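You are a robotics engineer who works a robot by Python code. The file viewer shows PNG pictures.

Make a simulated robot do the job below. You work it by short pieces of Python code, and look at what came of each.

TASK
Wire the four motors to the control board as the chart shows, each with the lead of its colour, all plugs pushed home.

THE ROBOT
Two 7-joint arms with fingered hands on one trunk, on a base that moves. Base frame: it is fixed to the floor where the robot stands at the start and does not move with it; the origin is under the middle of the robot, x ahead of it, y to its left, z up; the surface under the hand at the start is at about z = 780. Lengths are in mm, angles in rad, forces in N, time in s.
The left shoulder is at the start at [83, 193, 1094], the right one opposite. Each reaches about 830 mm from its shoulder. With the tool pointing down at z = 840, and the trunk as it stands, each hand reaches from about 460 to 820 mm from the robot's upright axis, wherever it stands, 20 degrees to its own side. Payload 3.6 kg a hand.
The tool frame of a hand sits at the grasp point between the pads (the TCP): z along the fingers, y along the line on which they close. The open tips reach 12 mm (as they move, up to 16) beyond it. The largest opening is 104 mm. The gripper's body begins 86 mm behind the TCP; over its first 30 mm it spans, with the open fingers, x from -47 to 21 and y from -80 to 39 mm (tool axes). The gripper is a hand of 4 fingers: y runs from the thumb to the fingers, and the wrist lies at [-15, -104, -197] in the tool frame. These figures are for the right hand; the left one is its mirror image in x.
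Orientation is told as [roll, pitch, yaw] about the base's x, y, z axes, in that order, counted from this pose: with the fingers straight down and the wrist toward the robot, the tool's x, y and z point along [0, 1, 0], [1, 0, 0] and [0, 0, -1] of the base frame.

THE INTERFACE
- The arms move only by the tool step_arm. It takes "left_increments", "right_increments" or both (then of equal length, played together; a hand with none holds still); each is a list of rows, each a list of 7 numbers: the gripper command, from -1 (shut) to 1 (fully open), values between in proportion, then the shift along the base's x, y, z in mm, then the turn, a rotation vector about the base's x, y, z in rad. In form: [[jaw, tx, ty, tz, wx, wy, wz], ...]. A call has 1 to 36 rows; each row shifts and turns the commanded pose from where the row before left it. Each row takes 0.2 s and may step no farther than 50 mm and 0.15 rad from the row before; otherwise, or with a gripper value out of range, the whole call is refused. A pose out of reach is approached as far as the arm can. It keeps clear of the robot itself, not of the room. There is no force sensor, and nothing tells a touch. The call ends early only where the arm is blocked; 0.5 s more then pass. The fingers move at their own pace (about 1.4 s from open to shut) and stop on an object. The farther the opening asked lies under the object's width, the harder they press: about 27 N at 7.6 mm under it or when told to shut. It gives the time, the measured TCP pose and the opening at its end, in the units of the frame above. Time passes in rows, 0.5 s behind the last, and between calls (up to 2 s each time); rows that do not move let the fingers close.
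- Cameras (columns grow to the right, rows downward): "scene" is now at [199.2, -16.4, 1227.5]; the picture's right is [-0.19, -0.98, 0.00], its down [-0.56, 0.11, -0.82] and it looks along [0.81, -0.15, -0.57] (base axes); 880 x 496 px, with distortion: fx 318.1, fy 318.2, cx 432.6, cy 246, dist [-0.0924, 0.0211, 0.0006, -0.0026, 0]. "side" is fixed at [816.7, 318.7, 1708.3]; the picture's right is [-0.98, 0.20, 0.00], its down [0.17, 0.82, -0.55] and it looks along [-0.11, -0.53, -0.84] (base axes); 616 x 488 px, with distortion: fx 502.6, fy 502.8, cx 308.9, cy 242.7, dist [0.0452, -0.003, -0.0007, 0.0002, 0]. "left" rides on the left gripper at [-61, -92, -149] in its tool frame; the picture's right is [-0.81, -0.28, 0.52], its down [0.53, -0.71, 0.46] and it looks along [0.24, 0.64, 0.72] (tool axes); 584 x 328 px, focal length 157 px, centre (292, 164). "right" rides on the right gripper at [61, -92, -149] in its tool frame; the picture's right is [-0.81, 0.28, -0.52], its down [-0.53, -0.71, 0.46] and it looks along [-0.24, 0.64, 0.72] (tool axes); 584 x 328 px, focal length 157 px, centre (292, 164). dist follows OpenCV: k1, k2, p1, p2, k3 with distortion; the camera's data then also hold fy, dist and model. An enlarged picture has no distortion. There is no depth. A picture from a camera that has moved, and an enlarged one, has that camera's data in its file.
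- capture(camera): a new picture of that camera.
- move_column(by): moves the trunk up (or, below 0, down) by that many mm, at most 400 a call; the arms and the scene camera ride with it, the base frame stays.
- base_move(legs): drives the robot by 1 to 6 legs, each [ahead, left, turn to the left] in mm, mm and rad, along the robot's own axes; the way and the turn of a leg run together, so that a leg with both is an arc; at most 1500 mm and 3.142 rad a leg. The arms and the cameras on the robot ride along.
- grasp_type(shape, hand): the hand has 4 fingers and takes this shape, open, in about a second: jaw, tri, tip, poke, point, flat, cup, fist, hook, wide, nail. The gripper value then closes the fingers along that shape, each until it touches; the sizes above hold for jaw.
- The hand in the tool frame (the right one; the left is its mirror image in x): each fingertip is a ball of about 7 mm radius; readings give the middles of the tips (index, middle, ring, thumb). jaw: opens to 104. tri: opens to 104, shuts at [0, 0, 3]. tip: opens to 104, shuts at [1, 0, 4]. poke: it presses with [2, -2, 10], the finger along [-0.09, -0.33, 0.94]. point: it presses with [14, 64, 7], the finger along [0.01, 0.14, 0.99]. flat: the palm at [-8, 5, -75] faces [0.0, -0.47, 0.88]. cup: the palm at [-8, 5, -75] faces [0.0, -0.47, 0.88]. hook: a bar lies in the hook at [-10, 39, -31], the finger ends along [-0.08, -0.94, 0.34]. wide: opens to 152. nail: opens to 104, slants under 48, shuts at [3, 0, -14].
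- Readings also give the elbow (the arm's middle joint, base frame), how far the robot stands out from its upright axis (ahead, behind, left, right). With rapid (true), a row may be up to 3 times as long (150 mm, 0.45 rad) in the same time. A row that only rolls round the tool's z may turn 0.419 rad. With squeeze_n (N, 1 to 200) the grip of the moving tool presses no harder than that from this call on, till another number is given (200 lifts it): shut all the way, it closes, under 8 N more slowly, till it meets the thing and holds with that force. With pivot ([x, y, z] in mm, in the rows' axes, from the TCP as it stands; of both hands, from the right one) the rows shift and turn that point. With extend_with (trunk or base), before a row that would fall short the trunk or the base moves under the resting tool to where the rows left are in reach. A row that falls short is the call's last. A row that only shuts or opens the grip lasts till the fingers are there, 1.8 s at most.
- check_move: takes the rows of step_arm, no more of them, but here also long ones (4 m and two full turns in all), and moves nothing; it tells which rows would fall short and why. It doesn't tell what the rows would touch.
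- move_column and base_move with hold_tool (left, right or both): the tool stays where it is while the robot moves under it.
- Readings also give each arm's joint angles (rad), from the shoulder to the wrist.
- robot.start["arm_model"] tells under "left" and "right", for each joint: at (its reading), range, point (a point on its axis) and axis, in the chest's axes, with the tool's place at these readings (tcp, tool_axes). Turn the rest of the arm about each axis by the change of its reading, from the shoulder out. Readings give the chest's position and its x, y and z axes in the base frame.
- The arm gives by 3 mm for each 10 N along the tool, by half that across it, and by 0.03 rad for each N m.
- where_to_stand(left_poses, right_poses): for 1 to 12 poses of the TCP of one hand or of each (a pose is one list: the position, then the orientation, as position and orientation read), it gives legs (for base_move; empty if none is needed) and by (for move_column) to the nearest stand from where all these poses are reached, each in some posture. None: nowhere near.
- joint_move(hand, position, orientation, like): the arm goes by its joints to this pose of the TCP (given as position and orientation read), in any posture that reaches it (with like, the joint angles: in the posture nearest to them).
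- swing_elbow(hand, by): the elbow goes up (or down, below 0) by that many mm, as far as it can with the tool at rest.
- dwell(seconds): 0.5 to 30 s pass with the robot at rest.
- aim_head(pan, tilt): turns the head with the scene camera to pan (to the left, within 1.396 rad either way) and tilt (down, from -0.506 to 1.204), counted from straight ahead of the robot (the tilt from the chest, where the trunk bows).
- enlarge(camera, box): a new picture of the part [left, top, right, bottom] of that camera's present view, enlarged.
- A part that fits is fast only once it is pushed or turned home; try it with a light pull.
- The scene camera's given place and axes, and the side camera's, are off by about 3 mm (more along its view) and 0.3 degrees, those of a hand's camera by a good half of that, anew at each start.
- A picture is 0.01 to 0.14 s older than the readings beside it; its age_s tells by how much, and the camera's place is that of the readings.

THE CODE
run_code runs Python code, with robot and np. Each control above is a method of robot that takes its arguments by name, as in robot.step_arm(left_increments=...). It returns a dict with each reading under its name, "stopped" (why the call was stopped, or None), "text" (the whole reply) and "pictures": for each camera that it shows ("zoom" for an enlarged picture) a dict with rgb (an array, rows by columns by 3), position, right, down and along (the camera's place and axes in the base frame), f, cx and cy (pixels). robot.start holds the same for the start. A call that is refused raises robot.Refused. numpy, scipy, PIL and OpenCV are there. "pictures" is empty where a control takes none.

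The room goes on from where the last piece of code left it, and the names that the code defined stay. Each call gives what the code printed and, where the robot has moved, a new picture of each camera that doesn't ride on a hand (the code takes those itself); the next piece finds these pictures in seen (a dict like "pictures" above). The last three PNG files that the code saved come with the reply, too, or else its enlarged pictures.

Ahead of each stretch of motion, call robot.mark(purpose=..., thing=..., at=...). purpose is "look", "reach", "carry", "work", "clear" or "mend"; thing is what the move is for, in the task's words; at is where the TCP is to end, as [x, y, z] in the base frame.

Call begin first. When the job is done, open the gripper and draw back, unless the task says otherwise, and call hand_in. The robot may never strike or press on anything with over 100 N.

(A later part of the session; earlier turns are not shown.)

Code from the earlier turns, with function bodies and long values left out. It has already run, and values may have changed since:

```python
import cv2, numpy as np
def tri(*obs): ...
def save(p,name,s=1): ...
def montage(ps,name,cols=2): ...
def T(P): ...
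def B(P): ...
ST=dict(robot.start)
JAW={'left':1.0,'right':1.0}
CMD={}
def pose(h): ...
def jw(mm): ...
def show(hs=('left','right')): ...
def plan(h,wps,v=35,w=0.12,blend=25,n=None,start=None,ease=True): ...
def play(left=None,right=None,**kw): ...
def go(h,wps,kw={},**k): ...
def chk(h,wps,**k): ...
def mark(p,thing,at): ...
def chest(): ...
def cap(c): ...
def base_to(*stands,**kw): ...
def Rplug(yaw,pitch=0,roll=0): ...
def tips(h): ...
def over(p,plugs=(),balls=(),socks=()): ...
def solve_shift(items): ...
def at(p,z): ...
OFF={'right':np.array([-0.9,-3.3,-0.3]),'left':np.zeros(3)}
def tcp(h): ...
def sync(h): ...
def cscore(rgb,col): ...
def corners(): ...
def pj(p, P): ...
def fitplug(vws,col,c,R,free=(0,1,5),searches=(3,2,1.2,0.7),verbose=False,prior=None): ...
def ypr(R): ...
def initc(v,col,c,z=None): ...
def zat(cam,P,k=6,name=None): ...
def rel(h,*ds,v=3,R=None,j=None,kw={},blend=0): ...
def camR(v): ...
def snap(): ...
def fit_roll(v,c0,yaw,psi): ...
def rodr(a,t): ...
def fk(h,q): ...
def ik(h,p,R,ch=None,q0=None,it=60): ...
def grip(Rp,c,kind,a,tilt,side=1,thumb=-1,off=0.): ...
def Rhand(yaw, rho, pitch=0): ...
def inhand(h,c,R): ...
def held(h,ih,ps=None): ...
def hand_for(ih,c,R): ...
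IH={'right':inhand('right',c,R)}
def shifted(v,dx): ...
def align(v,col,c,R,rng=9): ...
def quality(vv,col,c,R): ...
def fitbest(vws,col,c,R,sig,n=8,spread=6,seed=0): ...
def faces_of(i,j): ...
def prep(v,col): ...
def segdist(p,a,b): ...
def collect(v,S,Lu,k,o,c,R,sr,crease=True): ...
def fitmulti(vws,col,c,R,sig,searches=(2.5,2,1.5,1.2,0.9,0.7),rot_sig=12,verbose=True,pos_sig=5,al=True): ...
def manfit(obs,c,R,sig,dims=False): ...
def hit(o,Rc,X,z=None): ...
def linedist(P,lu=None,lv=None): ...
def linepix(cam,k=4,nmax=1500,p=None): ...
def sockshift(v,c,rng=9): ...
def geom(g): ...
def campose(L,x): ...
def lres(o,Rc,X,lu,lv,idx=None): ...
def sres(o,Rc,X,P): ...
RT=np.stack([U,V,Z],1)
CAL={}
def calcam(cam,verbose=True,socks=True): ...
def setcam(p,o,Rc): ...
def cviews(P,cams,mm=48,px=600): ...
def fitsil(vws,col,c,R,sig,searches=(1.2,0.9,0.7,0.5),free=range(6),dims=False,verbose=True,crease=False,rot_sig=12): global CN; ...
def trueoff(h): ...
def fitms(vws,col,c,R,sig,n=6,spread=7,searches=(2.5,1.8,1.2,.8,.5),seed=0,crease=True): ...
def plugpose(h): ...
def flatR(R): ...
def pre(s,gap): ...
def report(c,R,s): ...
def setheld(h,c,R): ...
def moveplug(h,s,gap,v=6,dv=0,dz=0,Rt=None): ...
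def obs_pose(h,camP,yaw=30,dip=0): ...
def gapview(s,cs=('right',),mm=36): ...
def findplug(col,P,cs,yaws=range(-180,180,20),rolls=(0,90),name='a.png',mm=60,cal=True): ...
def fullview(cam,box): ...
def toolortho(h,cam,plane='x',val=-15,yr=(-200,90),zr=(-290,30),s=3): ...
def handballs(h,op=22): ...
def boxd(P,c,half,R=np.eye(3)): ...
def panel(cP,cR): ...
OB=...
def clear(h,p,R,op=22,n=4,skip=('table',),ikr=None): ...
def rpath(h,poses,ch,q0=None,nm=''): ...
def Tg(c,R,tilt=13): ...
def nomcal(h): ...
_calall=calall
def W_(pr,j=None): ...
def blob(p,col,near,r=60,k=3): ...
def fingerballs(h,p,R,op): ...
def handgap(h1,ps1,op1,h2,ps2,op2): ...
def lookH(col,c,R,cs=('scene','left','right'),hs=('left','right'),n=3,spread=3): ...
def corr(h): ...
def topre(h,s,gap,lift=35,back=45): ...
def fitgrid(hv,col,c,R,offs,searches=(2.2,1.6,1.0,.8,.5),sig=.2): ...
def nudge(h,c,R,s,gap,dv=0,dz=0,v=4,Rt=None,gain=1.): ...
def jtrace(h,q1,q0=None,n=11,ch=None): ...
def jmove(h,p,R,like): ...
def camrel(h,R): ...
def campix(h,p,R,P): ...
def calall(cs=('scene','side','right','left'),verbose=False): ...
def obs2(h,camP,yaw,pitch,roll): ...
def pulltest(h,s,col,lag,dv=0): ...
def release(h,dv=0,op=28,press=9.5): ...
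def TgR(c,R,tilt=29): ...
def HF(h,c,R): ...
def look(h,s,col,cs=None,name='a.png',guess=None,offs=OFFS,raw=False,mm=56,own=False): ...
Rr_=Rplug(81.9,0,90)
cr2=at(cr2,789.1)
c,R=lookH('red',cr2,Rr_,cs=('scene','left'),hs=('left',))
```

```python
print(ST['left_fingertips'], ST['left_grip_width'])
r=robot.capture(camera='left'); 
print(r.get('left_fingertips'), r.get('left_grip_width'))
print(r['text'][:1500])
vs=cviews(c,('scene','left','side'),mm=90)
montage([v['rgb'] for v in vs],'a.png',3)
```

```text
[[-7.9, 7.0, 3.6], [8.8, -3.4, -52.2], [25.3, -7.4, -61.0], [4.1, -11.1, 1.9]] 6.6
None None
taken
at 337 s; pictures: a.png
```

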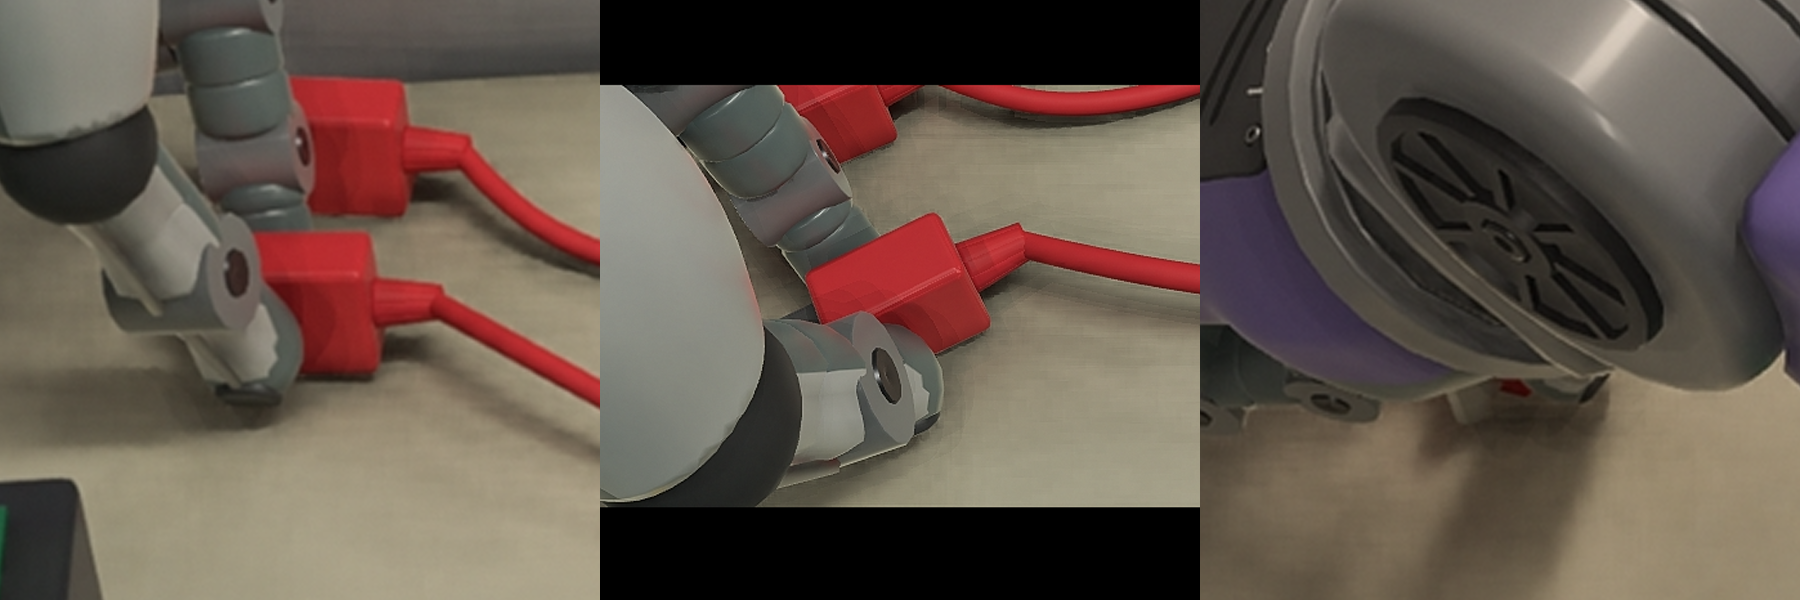

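```python
cr2=c.copy()
IH['left']=inhand('left',c-OFF['left'],Rr_)
print(IH['left'][0])
p0=T(CMD['left'][0]);R0_=CMD['left'][1]
poses=[(p0+[-3,0,70],R0_),Tg([1010,-30,1000],Rplug(82,0,85),15),Tg([1000,-20,1270],Rplug(80,-10,35),15),Tg([975,-15,1465],Rplug(75,-15,-5),15),Tg([780,-20,1490],Rplug(68,-15,-5),15)]
rpath('left',poses,chest())
chk('left',[(p,R,None) for p,R in poses])
```

```text
[-6.25 -0.6   5.42]
 0 [1021.  -17.  864.] err 0.0 marg 0.7 [ 1.79  0.3  -0.9   0.97  0.96 -1.1   0.43] elb [ 663.  172. 1004.] wr [ 927.   62. 1051.] [(22, 'wall'), (69, 'board')]
 1 [1011.  -23. 1005.] err 0.0 marg 0.8 [ 2.05  0.4  -1.05  1.13  1.11 -1.21  0.59] elb [ 669.  199. 1080.] wr [ 900.   58. 1182.] [(37, 'wall'), (150, 'board')]
 2 [ 997.  -13. 1274.] err 0.0 marg 0.88 [ 2.09  0.48 -0.72  1.51  0.71 -0.94  0.44] elb [ 658.  229. 1099.] wr [ 798.   84. 1307.] [(72, 'wall'), (280, 'labX')]
 3 [ 972.   -7. 1466.] err 0.0 marg 0.75 [ 2.19  0.35 -0.48  1.19  1.42 -0.4  -0.63] elb [ 668.  195. 1133.] wr [ 826.  130. 1367.] [(104, 'wall'), (309, 'labX')]
 4 [ 778.  -12. 1491.] err 0.0 marg 0.67 [ 2.14  0.5  -0.31  1.85  0.98 -0.75  0.15] elb [ 650.  243. 1121.] wr [ 649.  142. 1392.] [(298, 'wall'), (342, 'labX')]
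every row is in reach
left fingertips at the last pose, as now bent (base frame): [[704.0, -334.0, 1499.0], [687.0, -274.0, 1490.0], [697.0, -259.0, 1491.0], [708.0, -330.0, 1478.0]]
at 337 s; pictures: scene, side
```

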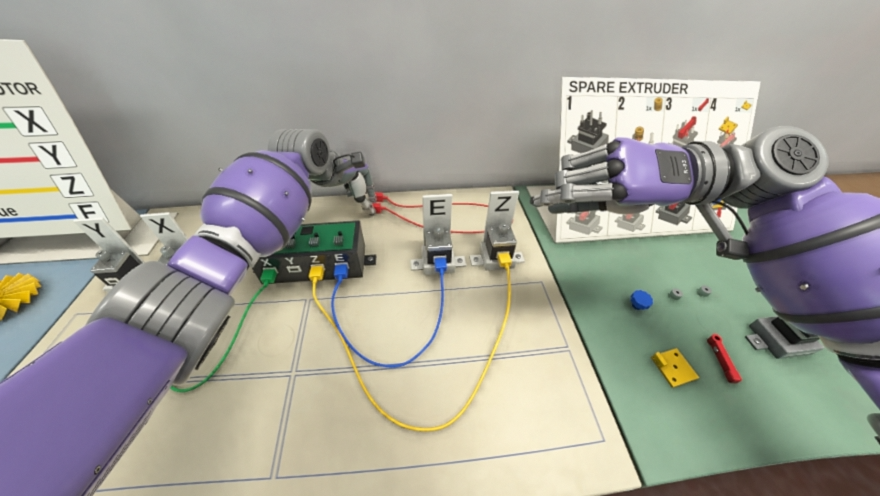

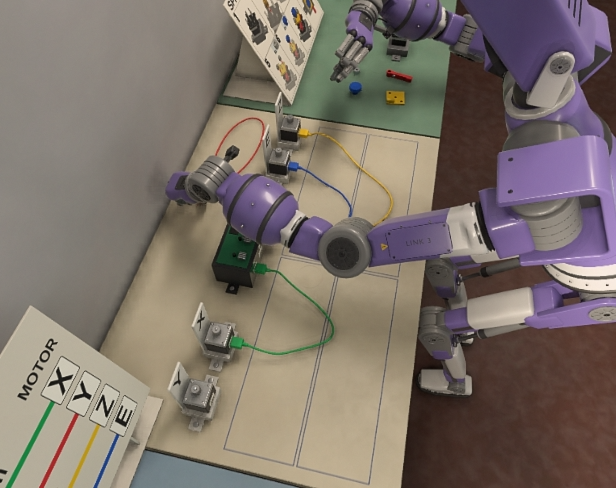

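```python
mark('carry','red lead',poses[3][0])
go('left',[(p,R,None) for p,R in poses[:4]],v=32,w=0.1,blend=40)
show(('left',))
save(cap('left'),'l.png')
```

```text
left T [ 972.07   -5.89 1466.1 ] rpy [  92.88  -74.2  -123.3 ] w 5.2 err [ 0.23  1.36 -0.23] [0.03 0.03 0.24] elbow [ 664.54  201.11 1138.5 ] q [ 2.21  0.38 -0.55  1.18  1.46 -0.36 -0.61]
base [289.21 -89.97] -0.23 chest [ 356.19  -91.76 1103.3 ] t 342.9
at 343 s; pictures: scene, side, l.png
```

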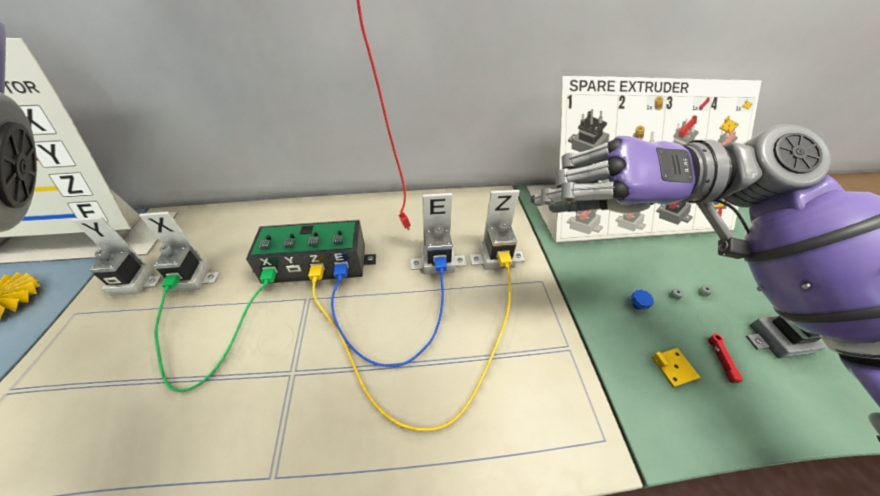

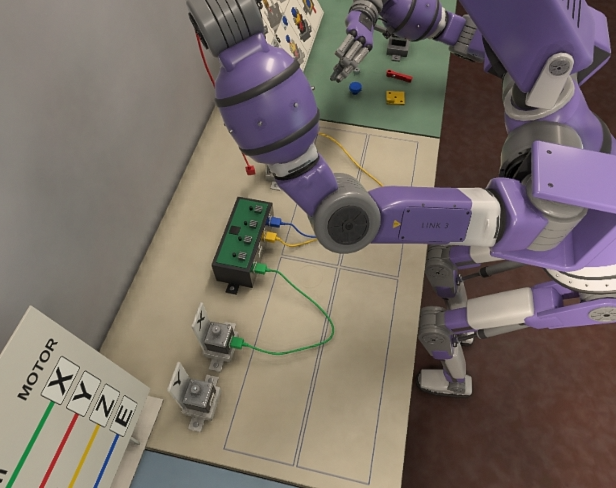

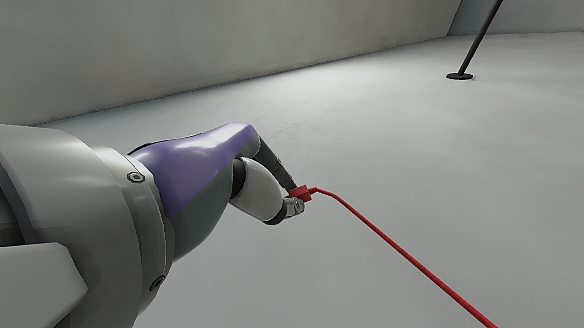

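```python
vs=cviews(np.array([960,-70,850.]),('scene','side'),mm=200)
montage([v['rgb'] for v in vs],'a.png',2)
vl=cviews(plugpose('left')[0],('left',),mm=80)
save(vl[0],'b.png')
```

```text
at 347 s; pictures: a.png, b.png
```

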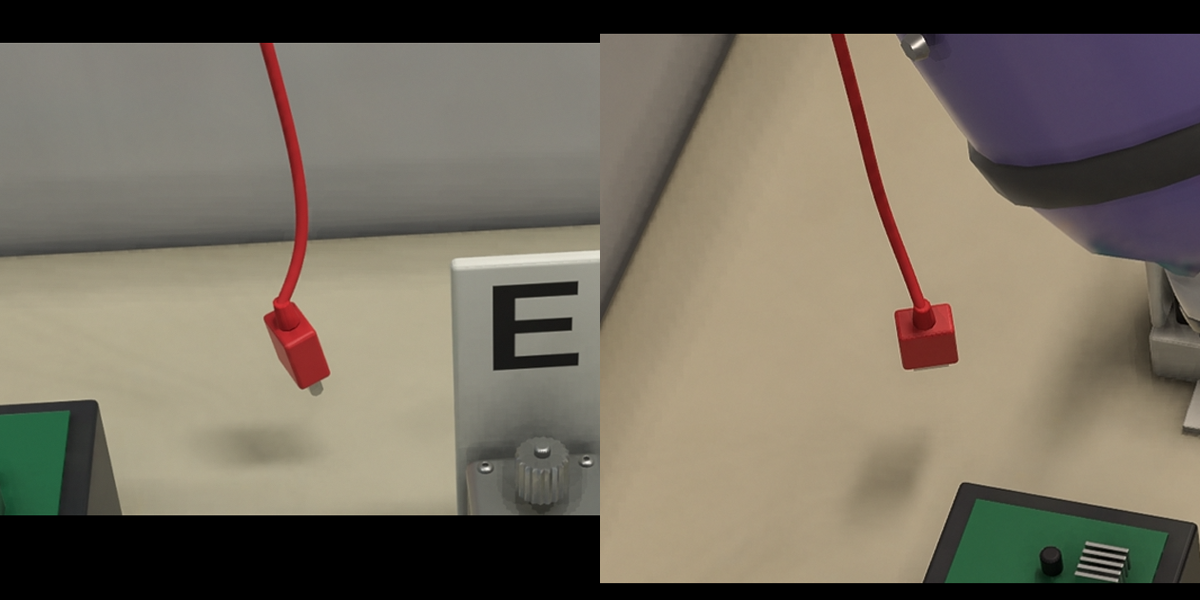

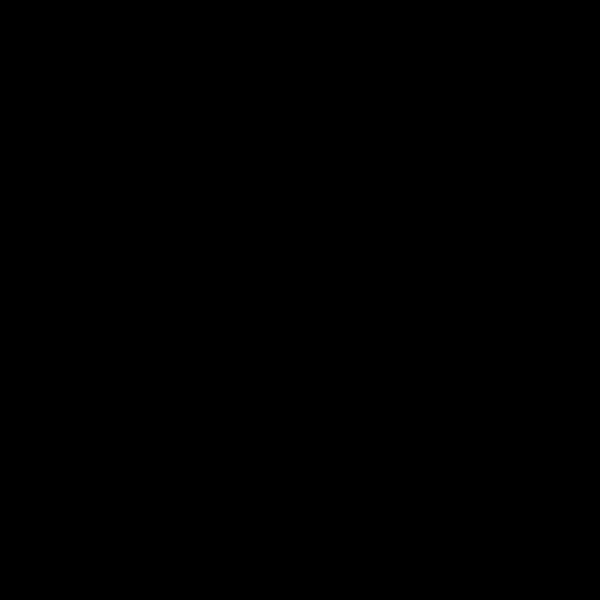

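```python
calall(('scene','left'))
vs=cviews(np.array([960,-70,850.]),('scene','side'),mm=200)
b0=blob(vs[0],'red',(300,350),100);b1=blob(vs[1],'red',(325,340),100)
print(tri((vs[0],*b0),(vs[1],*b1)))
cc,RR=plugpose('left')
vl=cviews(cc,('left',),mm=80)
montage([over(vl[0],[(cc,RR)])],'b.png',1)
```

```text
no lines for left
(array([ 857.2 , -449.09,  838.13]), [0.13265886932470952, 0.132658869324697])
at 349 s; pictures: b.png
```

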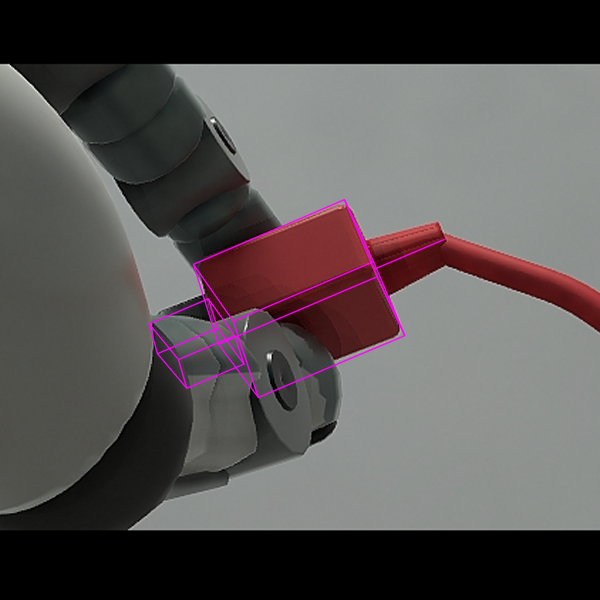

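```python
print(T(np.array([857.2,-449.09,838.13])))
p4=Tg([785,-12,1490],Rplug(68,-15,-5),15)
mark('carry','red lead',p4[0]+[-72,340,0])
go('left',[(*p4,None)],n=16)
calall(('scene',))
g=tcp('left')+[-22,-62,-628]
vs=cviews(g,('scene','side'),mm=240)
montage([v['rgb'] for v in vs],'a.png',2)
show()
```

```text
[965.88 -59.6  838.13]
left T [ 784.21   -5.75 1491.3 ] rpy [  93.05  -74.31 -130.92] w 5.2 err [ 1.4  -1.82 -0.03] [-0.09  0.06 -0.22] elbow [ 640.92  257.04 1125.7 ] q [ 2.16  0.56 -0.36  1.82  1.03 -0.69  0.16]
right T [ 751.94 -257.18  995.7 ] rpy [-45.44 -35.12 117.63] w 29.0 err [-0.04  0.09  0.2 ] [0. 0. 0.] elbow [ 463.23 -540.06  934.8 ] q [ 0.94  0.96 -0.06  1.92  2.32 -1.2  -1.61]
base [289.21 -89.97] -0.23 chest [ 356.15  -91.67 1103.3 ] t 352.3
at 358 s; pictures: scene, side, a.png
```

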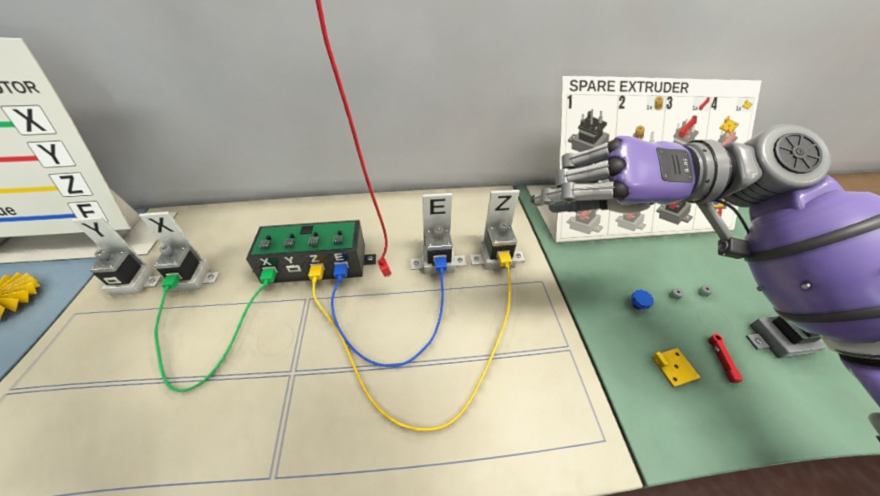

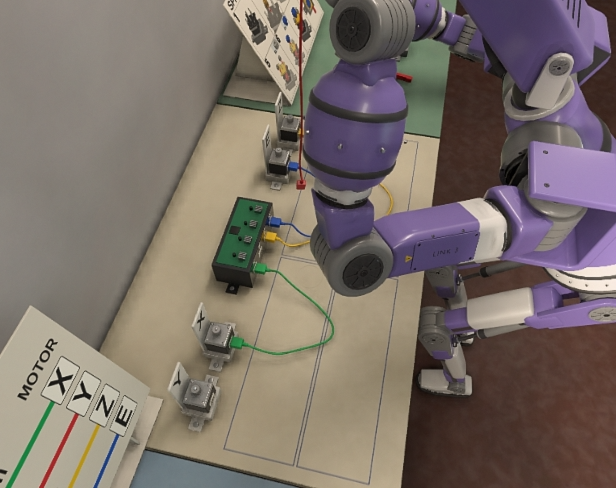

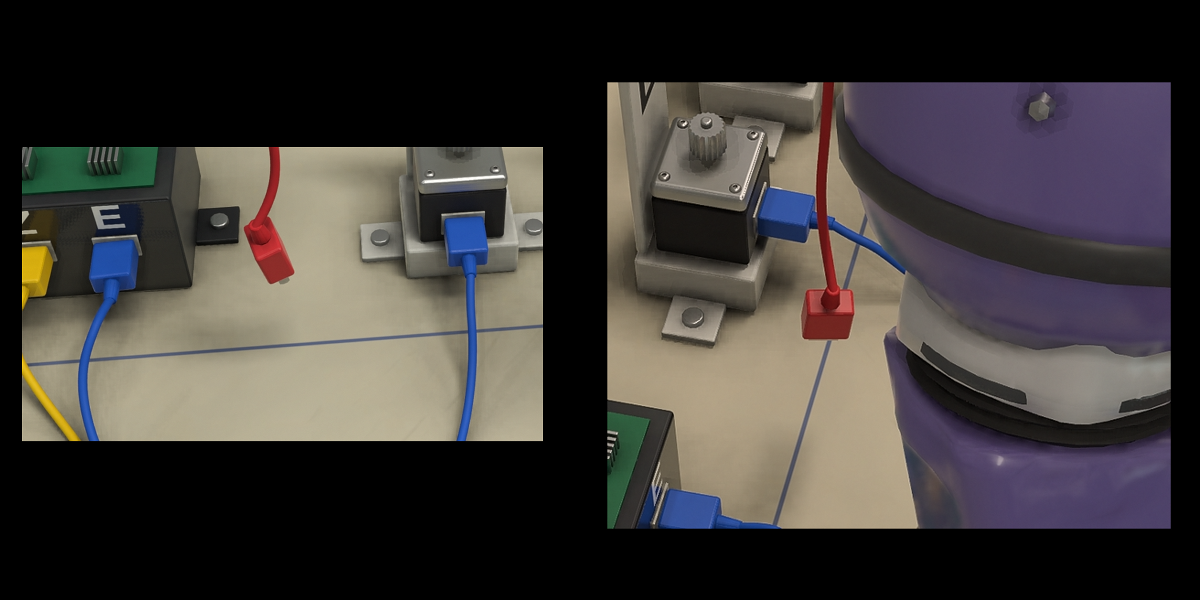

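```python
b0=blob(vs[0],'red',(270,255),80);b1=blob(vs[1],'red',(228,315),80)
X=T(tri((vs[0],*b0),(vs[1],*b1))[0]);print(X,X-tcp('left'))
base_to((217,250,0))
show()
calall(('scene',))
g=tcp('left')+(X-np.array([784.2,-3.7,1490.7]))
vs=cviews(g,('scene','side'),mm=200)
montage([v['rgb'] for v in vs],'a.png',2)
```

```text
[788.94 -52.6  863.53] [   4.74  -48.91 -627.13]
left T [ 711.22  331.03 1491.8 ] rpy [  93.33  -74.31 -130.98] w 5.2 err [0. 0. 0.] [0. 0. 0.] elbow [ 571.63  593.61 1126.5 ] q [ 2.16  0.56 -0.36  1.81  1.03 -0.69  0.16]
right T [677.12  78.77 996.4 ] rpy [-45.44 -35.12 117.63] w 29.0 err [0. 0. 0.] [0. 0. 0.] elbow [ 386.8  -202.96  931.4 ] q [ 0.94  0.96 -0.06  1.92  2.32 -1.2  -1.61]
base [215.29 242.77] 0.05 chest [ 281.33  244.07 1103.3 ] t 361.9
at 367 s; pictures: scene, side, a.png
```

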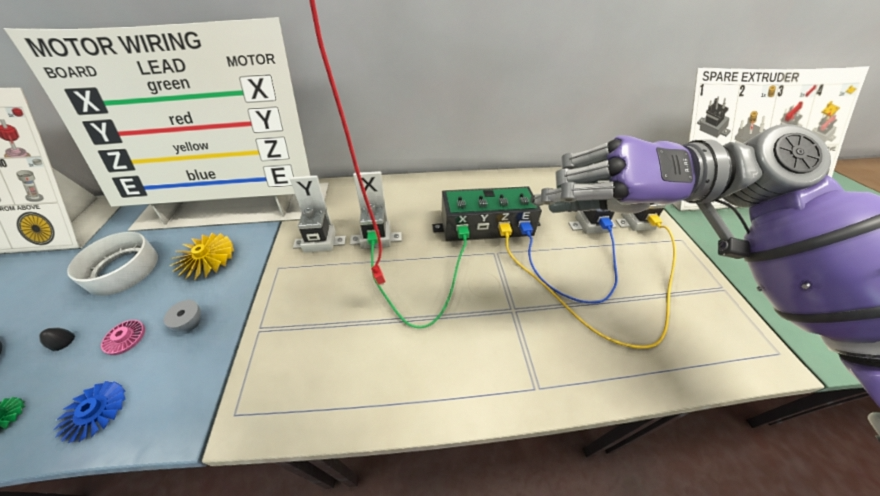

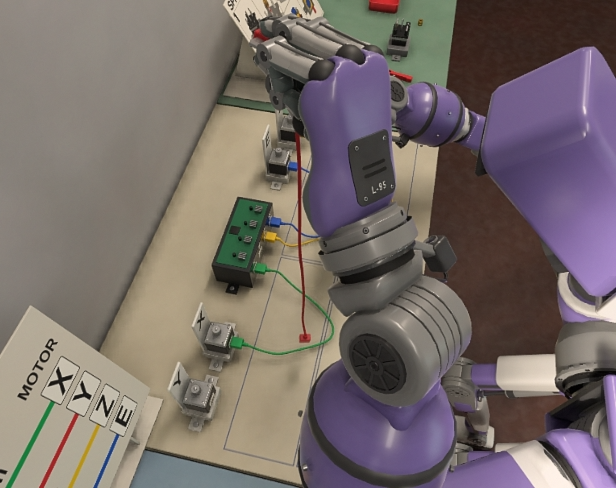

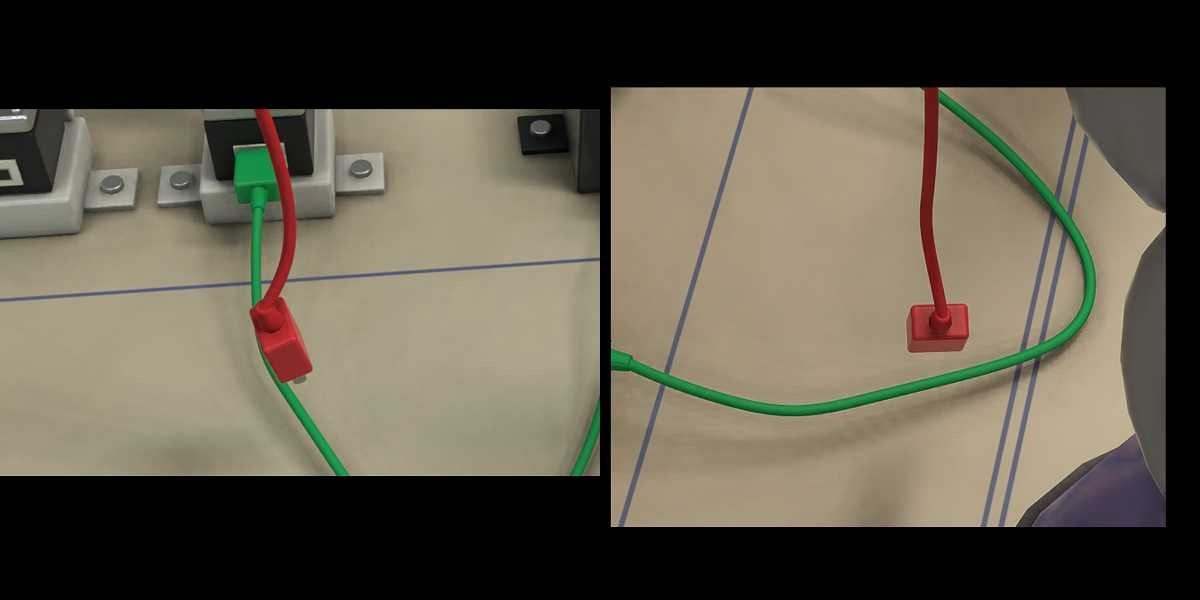

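```python
print('side cam',T(np.array([816.7,318.7,1708.3])))
HP=np.array([715,285,935.]);RH=Rplug(25,0,35)
pH=hand_for(IH['left'],HP,RH)
lp=[Tg([752,440,1475],Rplug(68,-15,-5),15),Tg([752,448,1420],Rplug(68,-15,-5),15),Tg([700,442,1365],Rplug(66,-15,0),15),Tg([650,420,1240],Rplug(60,-10,15),15),Tg([660,350,1060],Rplug(42,-5,30),15),pH]
rpath('left',lp,chest())
pI=grip(RH,HP,'W',-5,42,1,-1,off=0.3)
zI=(RT.T@pI[1])[:,2]
pS=(pI[0]-27*zI,pI[1])
rp=[(T(CMD['right'][0]),CMD['right'][1]),(pI[0]-70*zI,pI[1]),pS,pI]
rpath('right',rp,chest())
print(handgap('left',pH,8,'right',pI,29))
# insertion poses
ihR=(pI[1].T@(B(HP)-B(pI[0])),pI[1].T@RT@RH)
pin=hand_for(ihR,pre('bY',10),np.eye(3));pho=hand_for(ihR,pre('bY',-8.5),np.eye(3))
rpath('right',[pI,(pin[0]+[-45,0,35],pin[1]),pin,pho],chest())
ob=obs2('left',[695,400,890],25,-60,35)
rpath('left',[pH,ob],chest())
```

```text
side cam [ 615.17  624.61 1708.3 ]
 0 [ 750.  448. 1476.] err 0.0 marg 0.92 [ 2.05  0.63 -0.13  1.59  1.53 -0.75 -0.4 ] elb [ 553.  619. 1096.] wr [ 621.  602. 1377.] [(326, 'wall'), (362, 'chart')]
 1 [ 750.  456. 1421.] err 0.0 marg 0.78 [ 1.84  0.62  0.01  1.74  1.54 -0.76 -0.45] elb [ 548.  619. 1042.] wr [ 621.  610. 1322.] [(326, 'wall'), (349, 'chart')]
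 2 [ 698.  450. 1367.] err 0.0 marg 0.5 [ 1.62  0.73  0.13  2.02  1.51 -0.79 -0.23] elb [ 511.  647. 1001.] wr [ 564.  609. 1283.] [(376, 'chart'), (379, 'wall')]
 3 [ 649.  428. 1242.] err 0.0 marg 0.16 [ 1.17  0.78  0.39  2.36  1.53 -0.89  0.01] elb [439. 663. 929.] wr [ 506.  596. 1202.] [(373, 'chart'), (384, 'motY')]
 4 [ 662.  358. 1063.] err 0.0 marg 0.2 [ 0.83  0.58  0.21  2.31  1.72 -0.97 -0.4 ] elb [389. 613. 850.] wr [ 567.  560. 1072.] [(257, 'motX'), (257, 'motY')]
 5 [721. 290. 938.] err 0.0 marg 0.73 [ 0.96  0.41 -0.12  1.79  1.87 -1.16 -0.87] elb [433. 557. 836.] wr [691. 511. 959.] [(130, 'motX'), (130, 'motY')]
 0 [677.  79. 996.] err 0.0 marg 0.59 [ 0.94  0.76  0.09  1.93  2.15 -1.37 -1.47] elb [ 406. -166.  894.] wr [ 641. -133. 1058.] [(189, 'board'), (227, 'motE')]
 1 [679. 233. 980.] err 0.0 marg 0.41 [ 1.1   0.58 -0.32  2.1   1.75 -1.07 -1.19] elb [ 455. -111.  875.] wr [ 644.   23. 1049.] [(186, 'board'), (192, 'motX')]
 2 [697. 262. 954.] err 0.0 marg 0.5 [ 1.11  0.51 -0.41  2.01  1.69 -1.03 -1.26] elb [464. -91. 868.] wr [ 662.   52. 1022.] [(156, 'motX'), (167, 'board')]
 3 [709. 280. 938.] err 0.0 marg 0.56 [ 1.13  0.47 -0.47  1.95  1.67 -1.   -1.3 ] elb [469. -78. 864.] wr [ 674.   70. 1006.] [(135, 'motX'), (158, 'board')]
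(np.float64(6.4), 14, 0)
 0 [709. 280. 938.] err 0.0 marg 0.56 [ 1.17  0.53 -0.54  1.95  1.72 -0.93 -1.32] elb [473. -94. 877.] wr [ 674.   70. 1006.] [(135, 'motX'), (158, 'board')]
 1 [758. 104. 854.] err 0.0 marg 0.42 [ 1.19  0.95 -0.68  2.09  1.15 -0.9  -0.99] elb [ 430. -192.  946.] wr [ 637.   -1. 1010.] [(71, 'board'), (167, 'motX')]
 2 [803. 104. 819.] err 0.0 marg 0.65 [ 1.24  0.85 -0.75  1.87  1.19 -0.84 -1.14] elb [ 451. -170.  932.] wr [682.  -1. 975.] [(24, 'board'), (146, 'motX')]
 3 [821. 104. 819.] err 0.0 marg 0.73 [ 1.29  0.81 -0.76  1.78  1.22 -0.85 -1.19] elb [ 464. -161.  932.] wr [701.  -1. 975.] [(6, 'board'), (142, 'motX')]
 0 [721. 290. 938.] err 0.0 marg 0.73 [ 0.97  0.45 -0.16  1.79  1.91 -1.12 -0.88] elb [433. 567. 841.] wr [691. 511. 959.] [(130, 'motX'), (130, 'motY')]
 1 [795. 244. 900.] err 0.0 marg 0.8 [ 1.13  0.41 -0.4   1.71  1.63 -1.   -1.75] elb [472. 551. 858.] wr [718. 443. 967.] [(49, 'motX'), (78, 'labX')]
at 367 s; pictures: none, as the robot has not moved
```

```python
HP=np.array([722,285,958.]);RH=Rplug(25,0,35)
pH=hand_for(IH['left'],HP-OFF['left'],RH)
lp=[Tg([752,440,1475],Rplug(68,-15,-5),15),Tg([750,448,1425],Rplug(68,-15,-5),15),Tg([700,442,1370],Rplug(66,-15,0),15),Tg([660,415,1245],Rplug(60,-10,15),15),Tg([680,345,1080],Rplug(42,-5,30),15),pH]
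pI=grip(RH,HP,'W',-5,42,1,-1,off=0.3);zI=(RT.T@pI[1])[:,2]
pS=(pI[0]-28*zI-OFF['right'],pI[1])
mark('carry','red lead',pH[0])
L=plan('left',[(p,R,None) for p,R in lp],v=28,w=0.1,blend=30)
Rr=plan('right',[(pI[0]-90*zI,pI[1],None),(*pS,None)],v=25,blend=30)
print(len(L),len(Rr))
pad=[[JAW['right'],0,0,0,0,0,0]]*(len(L)+2-len(Rr))
play(left=L,right=pad+Rr)
show()
c,R=plugpose('left')
c,R=lookH('red',c,R)
print(c,ypr(R))
```

```text
28 11
left T [726.58 289.15 961.5 ] rpy [-15.13 -55.06 -65.26] w 5.2 err [-1.09  0.7   0.29] [-0.13  0.13 -0.14] elbow [447.74 586.46 859.3 ] q [ 1.04  0.52 -0.24  1.8   1.97 -1.04 -0.84]
right T [706.19 259.31 977.5 ] rpy [-42.28 -35.07 115.28] w 29.0 err [ 1.46 -0.58 -1.41] [ 0.16 -0.18  0.11] elbow [ 485.55 -123.25  907.5 ] q [ 1.28  0.65 -0.57  2.    1.83 -0.89 -1.25]
base [215.25 242.86] 0.05 chest [ 282.5   244.37 1101.5 ] t 374.3
bad cal right [ 7.99  7.58 -6.2 ]
71.25 [35.25 20.25 15.75] [720.09 284.76 957.03] [23.97 -2.92 40.33]
70.75 [33.25 21.25 16.25] [720.08 284.78 957.02] [23.73 -2.89 40.27]
59.0 [33.75  8.75 16.5 ] [721.89 285.24 956.81] [24.76 -3.48 41.2 ]
left tips in plug frame [[4.3, -3.9, 10.8], [5.3, -4.7, -9.2]] tcp [ 6.5 -0.5  3. ] OFF [ 0.3 -3.9 -2.2]
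right tips in plug frame [[-19.1, 23.0, 20.7], [-20.8, -20.9, 25.5]] tcp [-22.1   1.   25.8] OFF [-0.7  1.6 -1.3]
[720.09 284.76 957.03] [23.97 -2.92 40.33]
at 374 s; pictures: scene, side, a.png
```

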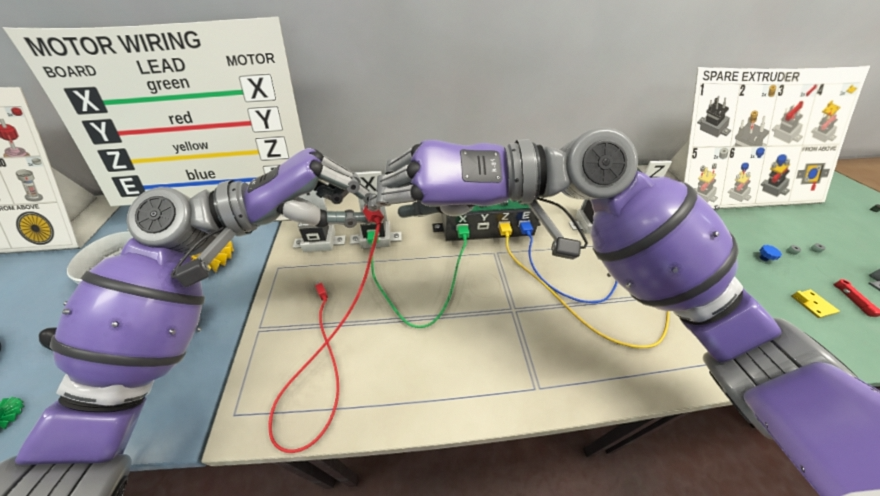

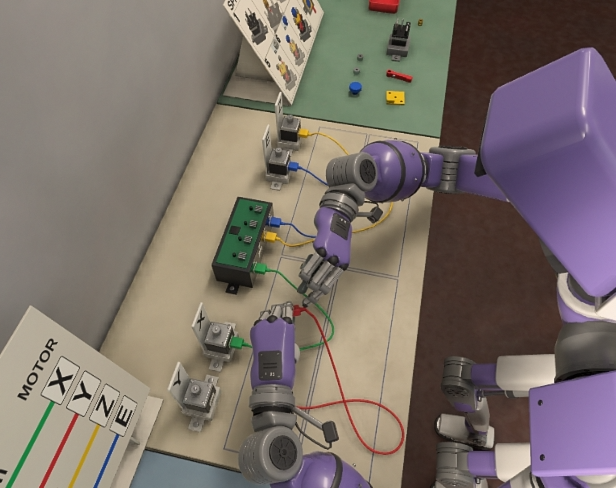

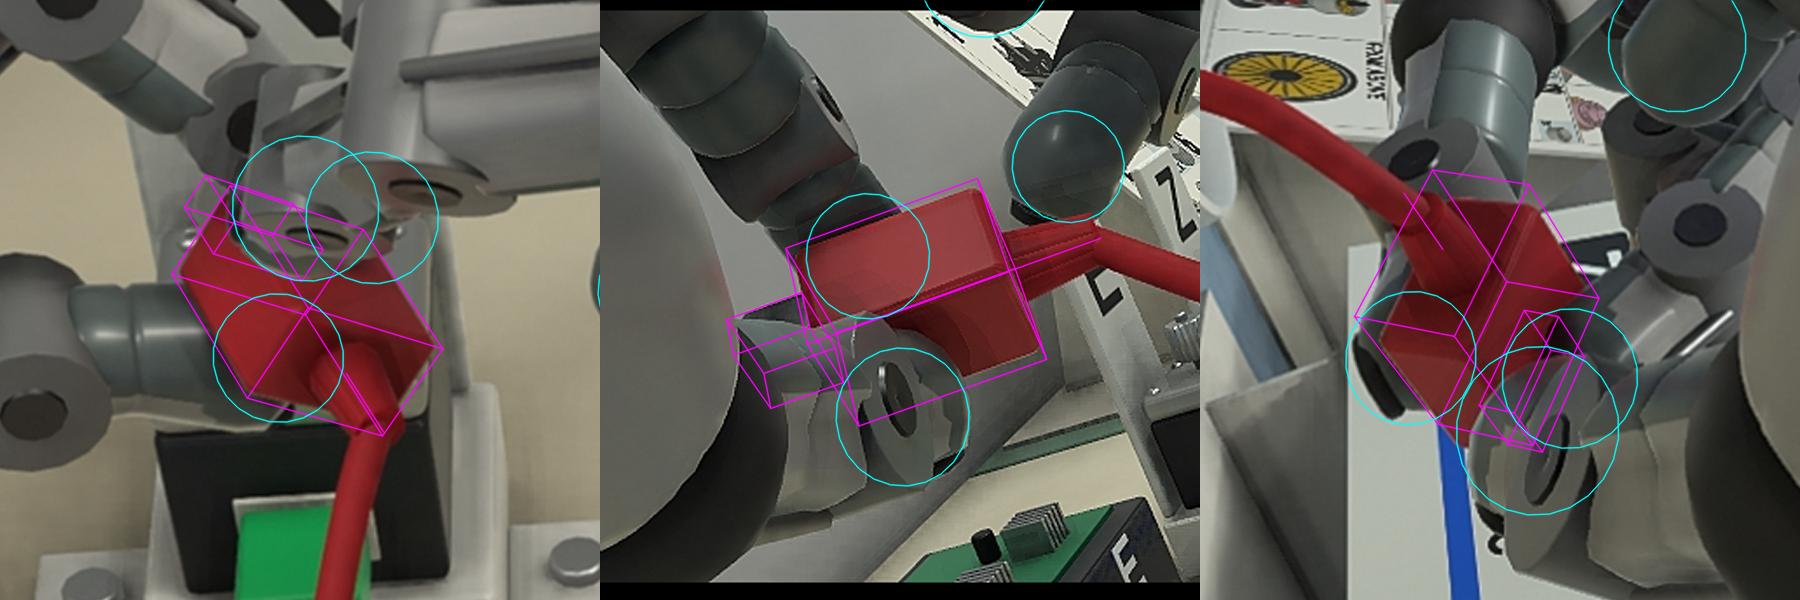

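```python
print(OFF)
save(cap('right'),'a.png')
```

```text
{'right': array([-0.75,  1.56, -1.31]), 'left': array([ 0.28, -3.91, -2.22])}
at 374 s; pictures: a.png
```

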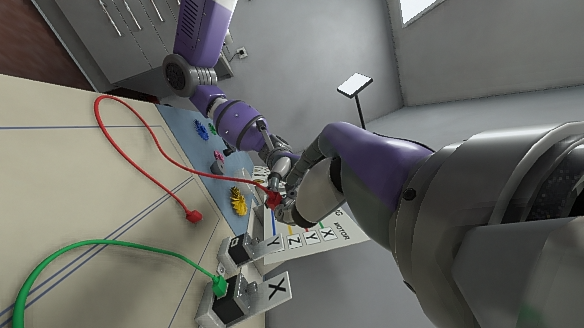

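```python
calall(('scene',))
p=cap('scene');print('scene cal - given',CAL['scene'][0]-T(p['position']))
_calall(['left'],True);print(OFF)
```

```text
scene cal - given [-2.26  3.95  4.68]
left d [-1.94  2.   -0.79 -0.01 -0.12  0.12] shift [ 1.88 -2.66 -2.04] n 2093 [('bY', 0.1)]
{'right': array([-0.75,  1.56, -1.31]), 'left': array([ 0.18,  0.61, -2.38])}
at 374 s; pictures: 5265_zoom.png, 5267_zoom.png, 5269_zoom.png
```

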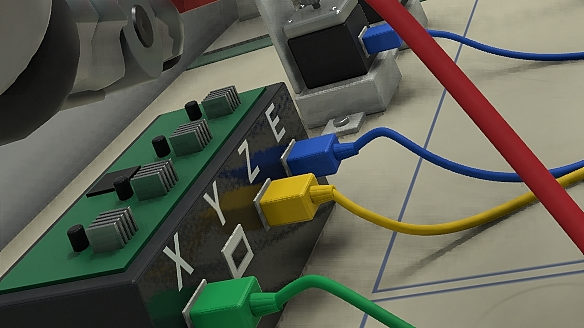

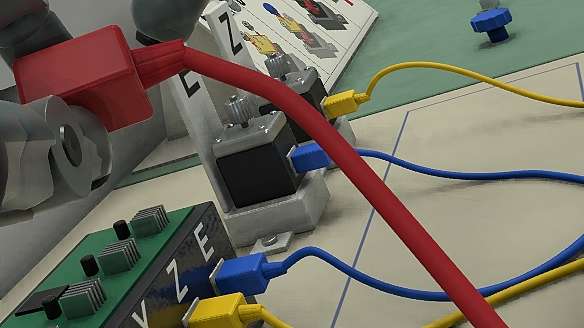

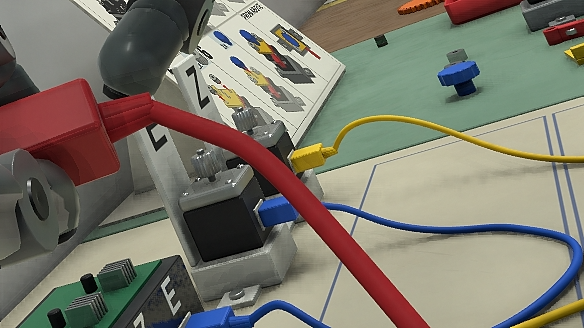

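```python
def lookN(col,c,R,cs=('scene','left','right'),hs=('left','right'),n=3,spread=3):
    for c_ in cs:
        if c_ in('left','right'): nomcal(c_)
        else: calall((c_,))
    hv=cviews(c,cs,mm=64)
    c,R,vv=fitms(hv,col,c,R,[.25]*len(cs),n=n,spread=spread)
    bl=np.vstack([tips(h)[[0,3]]+OFF[h] for h in hs]);montage([over(v,[(c,R)],balls=bl) for v in vv],'a.png',len(cs))
    for h in hs: print(h,'tips in plug frame',((tips(h)[[0,3]]+OFF[h]-c)@R).round(1).tolist(),'tcp',((tcp(h)-c)@R).round(1),'OFF',OFF[h].round(1))
    return c,R
OFF['left']=np.array([0,1.5,-1.2])
c,R=plugpose('left')
c,R=lookN('red',c,R);print(c,ypr(R))
```

```text
86.5 [42.5  28.75 15.25] [721.69 285.1  957.07] [23.44 -3.61 39.91]
86.5 [42.5  28.75 15.25] [721.7  285.1  957.07] [23.39 -3.62 39.84]
86.5 [42.5  28.75 15.25] [721.69 285.1  957.07] [23.47 -3.62 39.9 ]
left tips in plug frame [[4.8, 0.8, 8.0], [5.5, 0.1, -12.1]] tcp [6.9 4.2 0.1] OFF [ 0.   1.5 -1.2]
right tips in plug frame [[-20.4, 23.2, 21.0], [-22.1, -20.8, 25.5]] tcp [-23.3   1.1  25.9] OFF [-0.7  1.6 -1.3]
[721.69 285.1  957.07] [23.44 -3.61 39.91]
at 374 s; pictures: a.png
```

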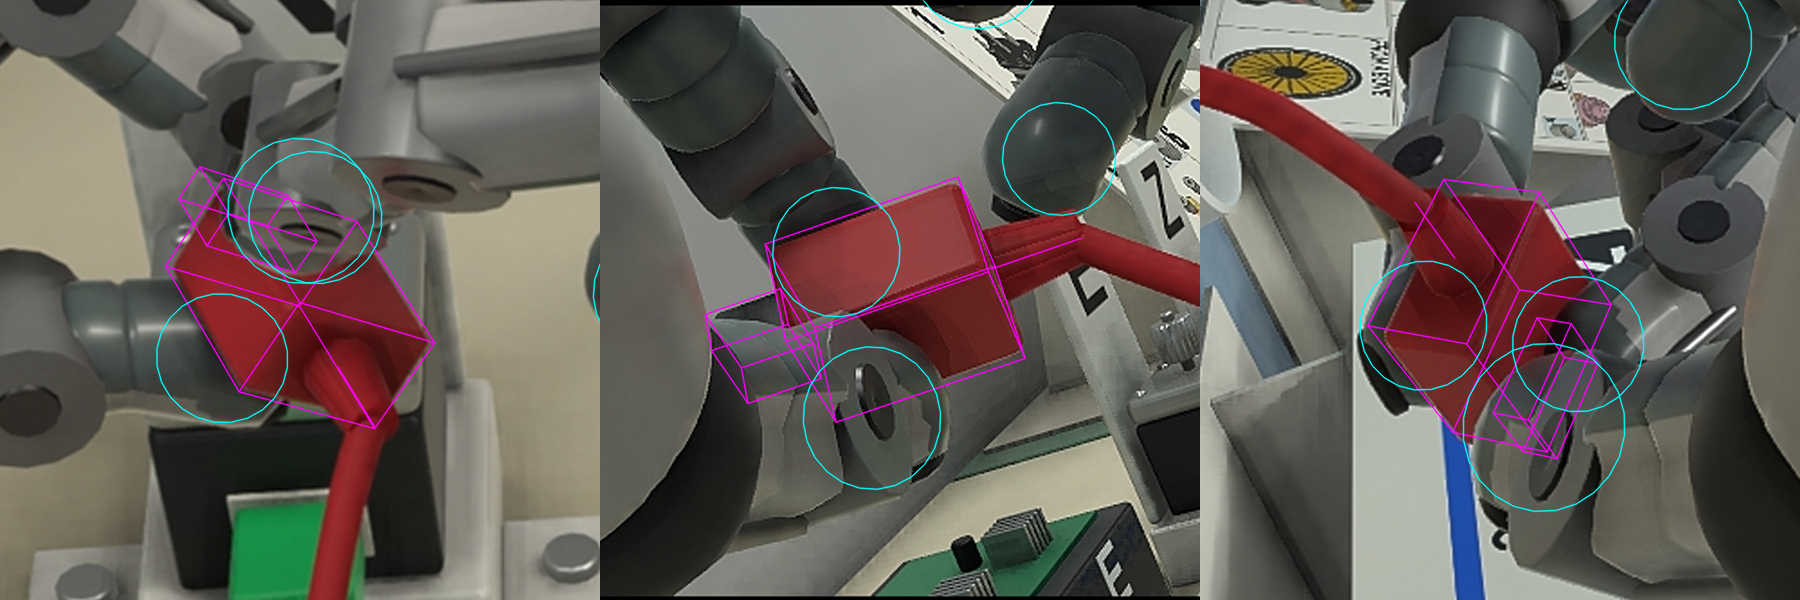

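```python
cH,RHm=c.copy(),R.copy()
pI=grip(RHm,cH,'W',-5,42,1,-1,off=0.3)
print(handgap('left',(tcp('left'),pose('left')[1]),8,'right',pI,29),corr('right'))
mark('reach','red lead plug',pI[0])
go('right',[(pI[0]+corr('right'),pI[1],None)],v=8,w=0.05)
c,R=lookN('red',cH,RHm);print(c,ypr(R));show(('right',))
```

```text
(np.float64(6.8), 14, 0) [-0.71 -0.98  2.72]
34.5 [ 5.25  1.25 28.  ] [721.25 286.35 956.09] [38.91 -1.8  42.2 ]
32.0 [ 3.    0.25 28.75] [721.32 286.4  955.98] [38.83 -2.   41.34]
18.25 [ 4.    3.   11.25] [721.6  284.55 956.21] [24.27  0.98 34.75]
left tips in plug frame [[2.9, 0.3, 10.2], [5.8, -2.4, -9.4]] tcp [7.  2.7 2.8] OFF [ 0.   1.5 -1.2]
right tips in plug frame [[-0.8, 22.1, 2.0], [-10.3, -21.0, 3.9]] tcp [-8.3  0.8  5. ] OFF [-0.7  1.6 -1.3]
[721.25 286.35 956.09] [38.91 -1.8  42.2 ]
right T [717.17 277.37 961.4 ] rpy [-46.98 -39.82 116.65] w 29.0 err [ 2.43 -1.85 -0.31] [ 0.1  -0.19  0.01] elbow [ 477.01 -107.35  883.6 ] q [ 1.19  0.58 -0.57  1.95  1.85 -0.79 -1.4 ]
base [215.25 242.86] 0.05 chest [ 282.41  244.33 1101.6 ] t 375.9
at 376 s; pictures: scene, side, a.png
```

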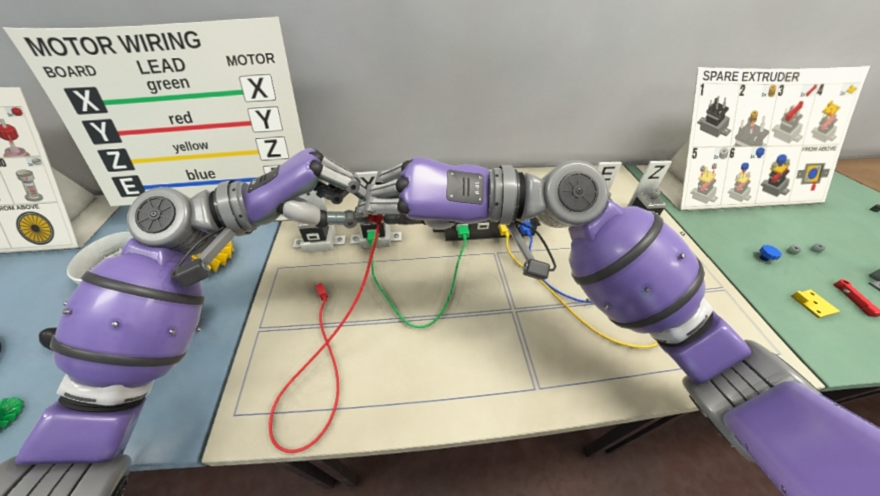

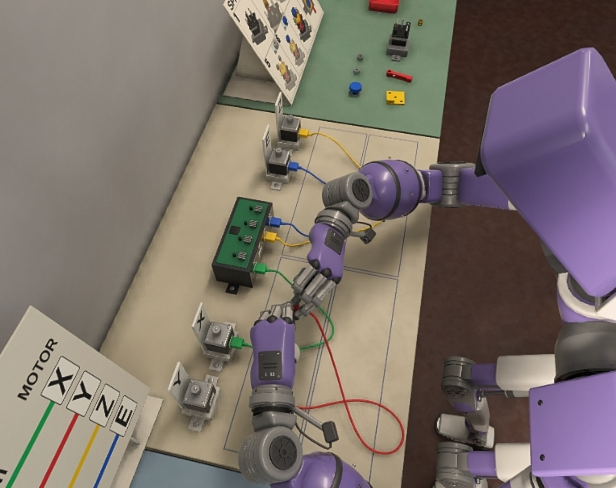

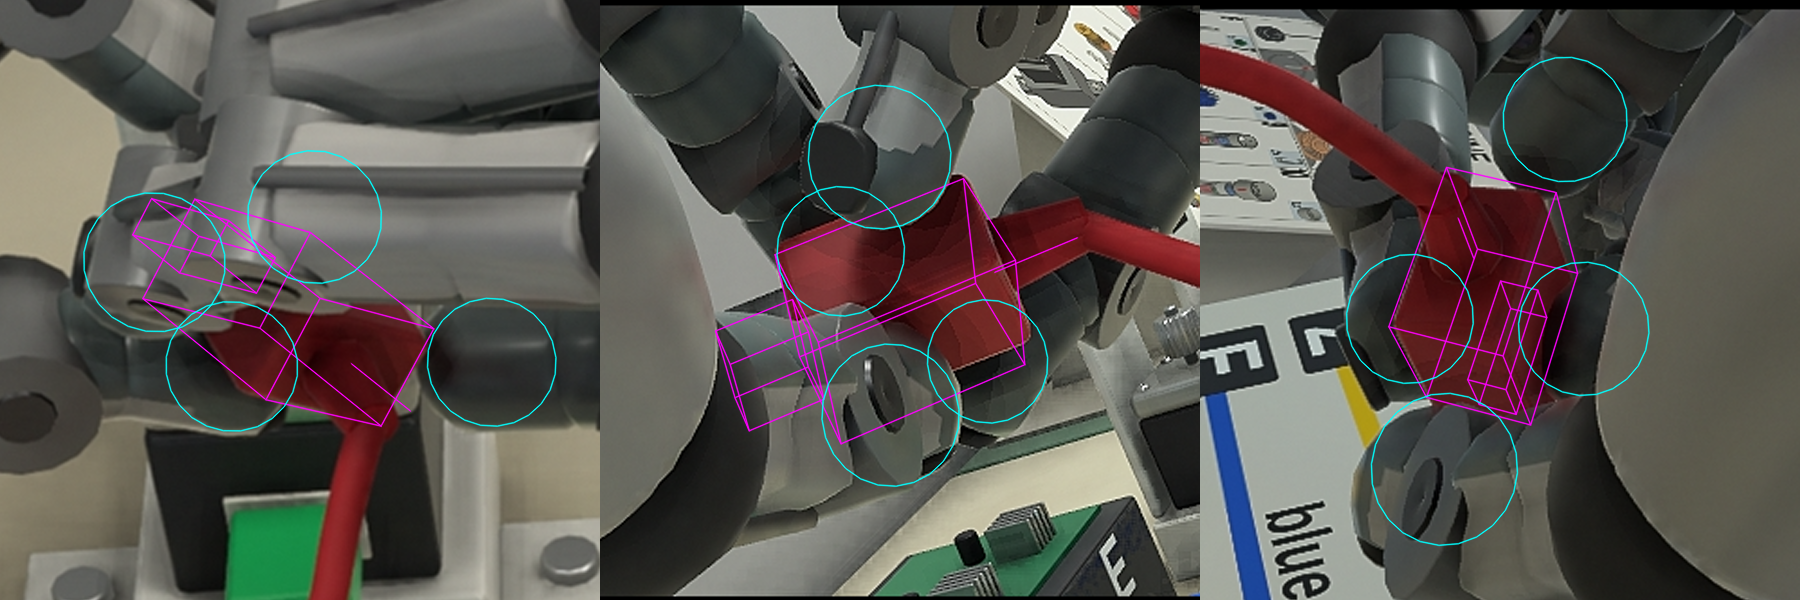

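```python
def lookF(c,R,cs=('scene','left','right'),hs=('left','right'),mm=64):
    hv=cviews(c,cs,mm=mm)
    bl=np.vstack([tips(h)[[0,3]]+OFF[h] for h in hs]);montage([over(v,[(c,R)],balls=bl) for v in hv],'a.png',len(cs))
    for h in hs: print(h,'tips in plug frame',((tips(h)[[0,3]]+OFF[h]-c)@R).round(1).tolist(),'tcp',((tcp(h)-c)@R).round(1),'OFF',OFF[h].round(1))
lookF(cH,RHm)
print('want tcp',(pI[0]-cH)@RHm)
```

```text
left tips in plug frame [[4.8, 0.8, 7.9], [4.1, -0.6, -12.1]] tcp [ 6.9  4.2 -0. ] OFF [ 0.   1.5 -1.2]
right tips in plug frame [[-4.2, 21.9, 2.1], [-5.4, -22.3, 2.7]] tcp [-7.1 -0.5  4.9] OFF [-0.7  1.6 -1.3]
want tcp [-7.54 -0.    3.12]
at 376 s; pictures: a.png
```

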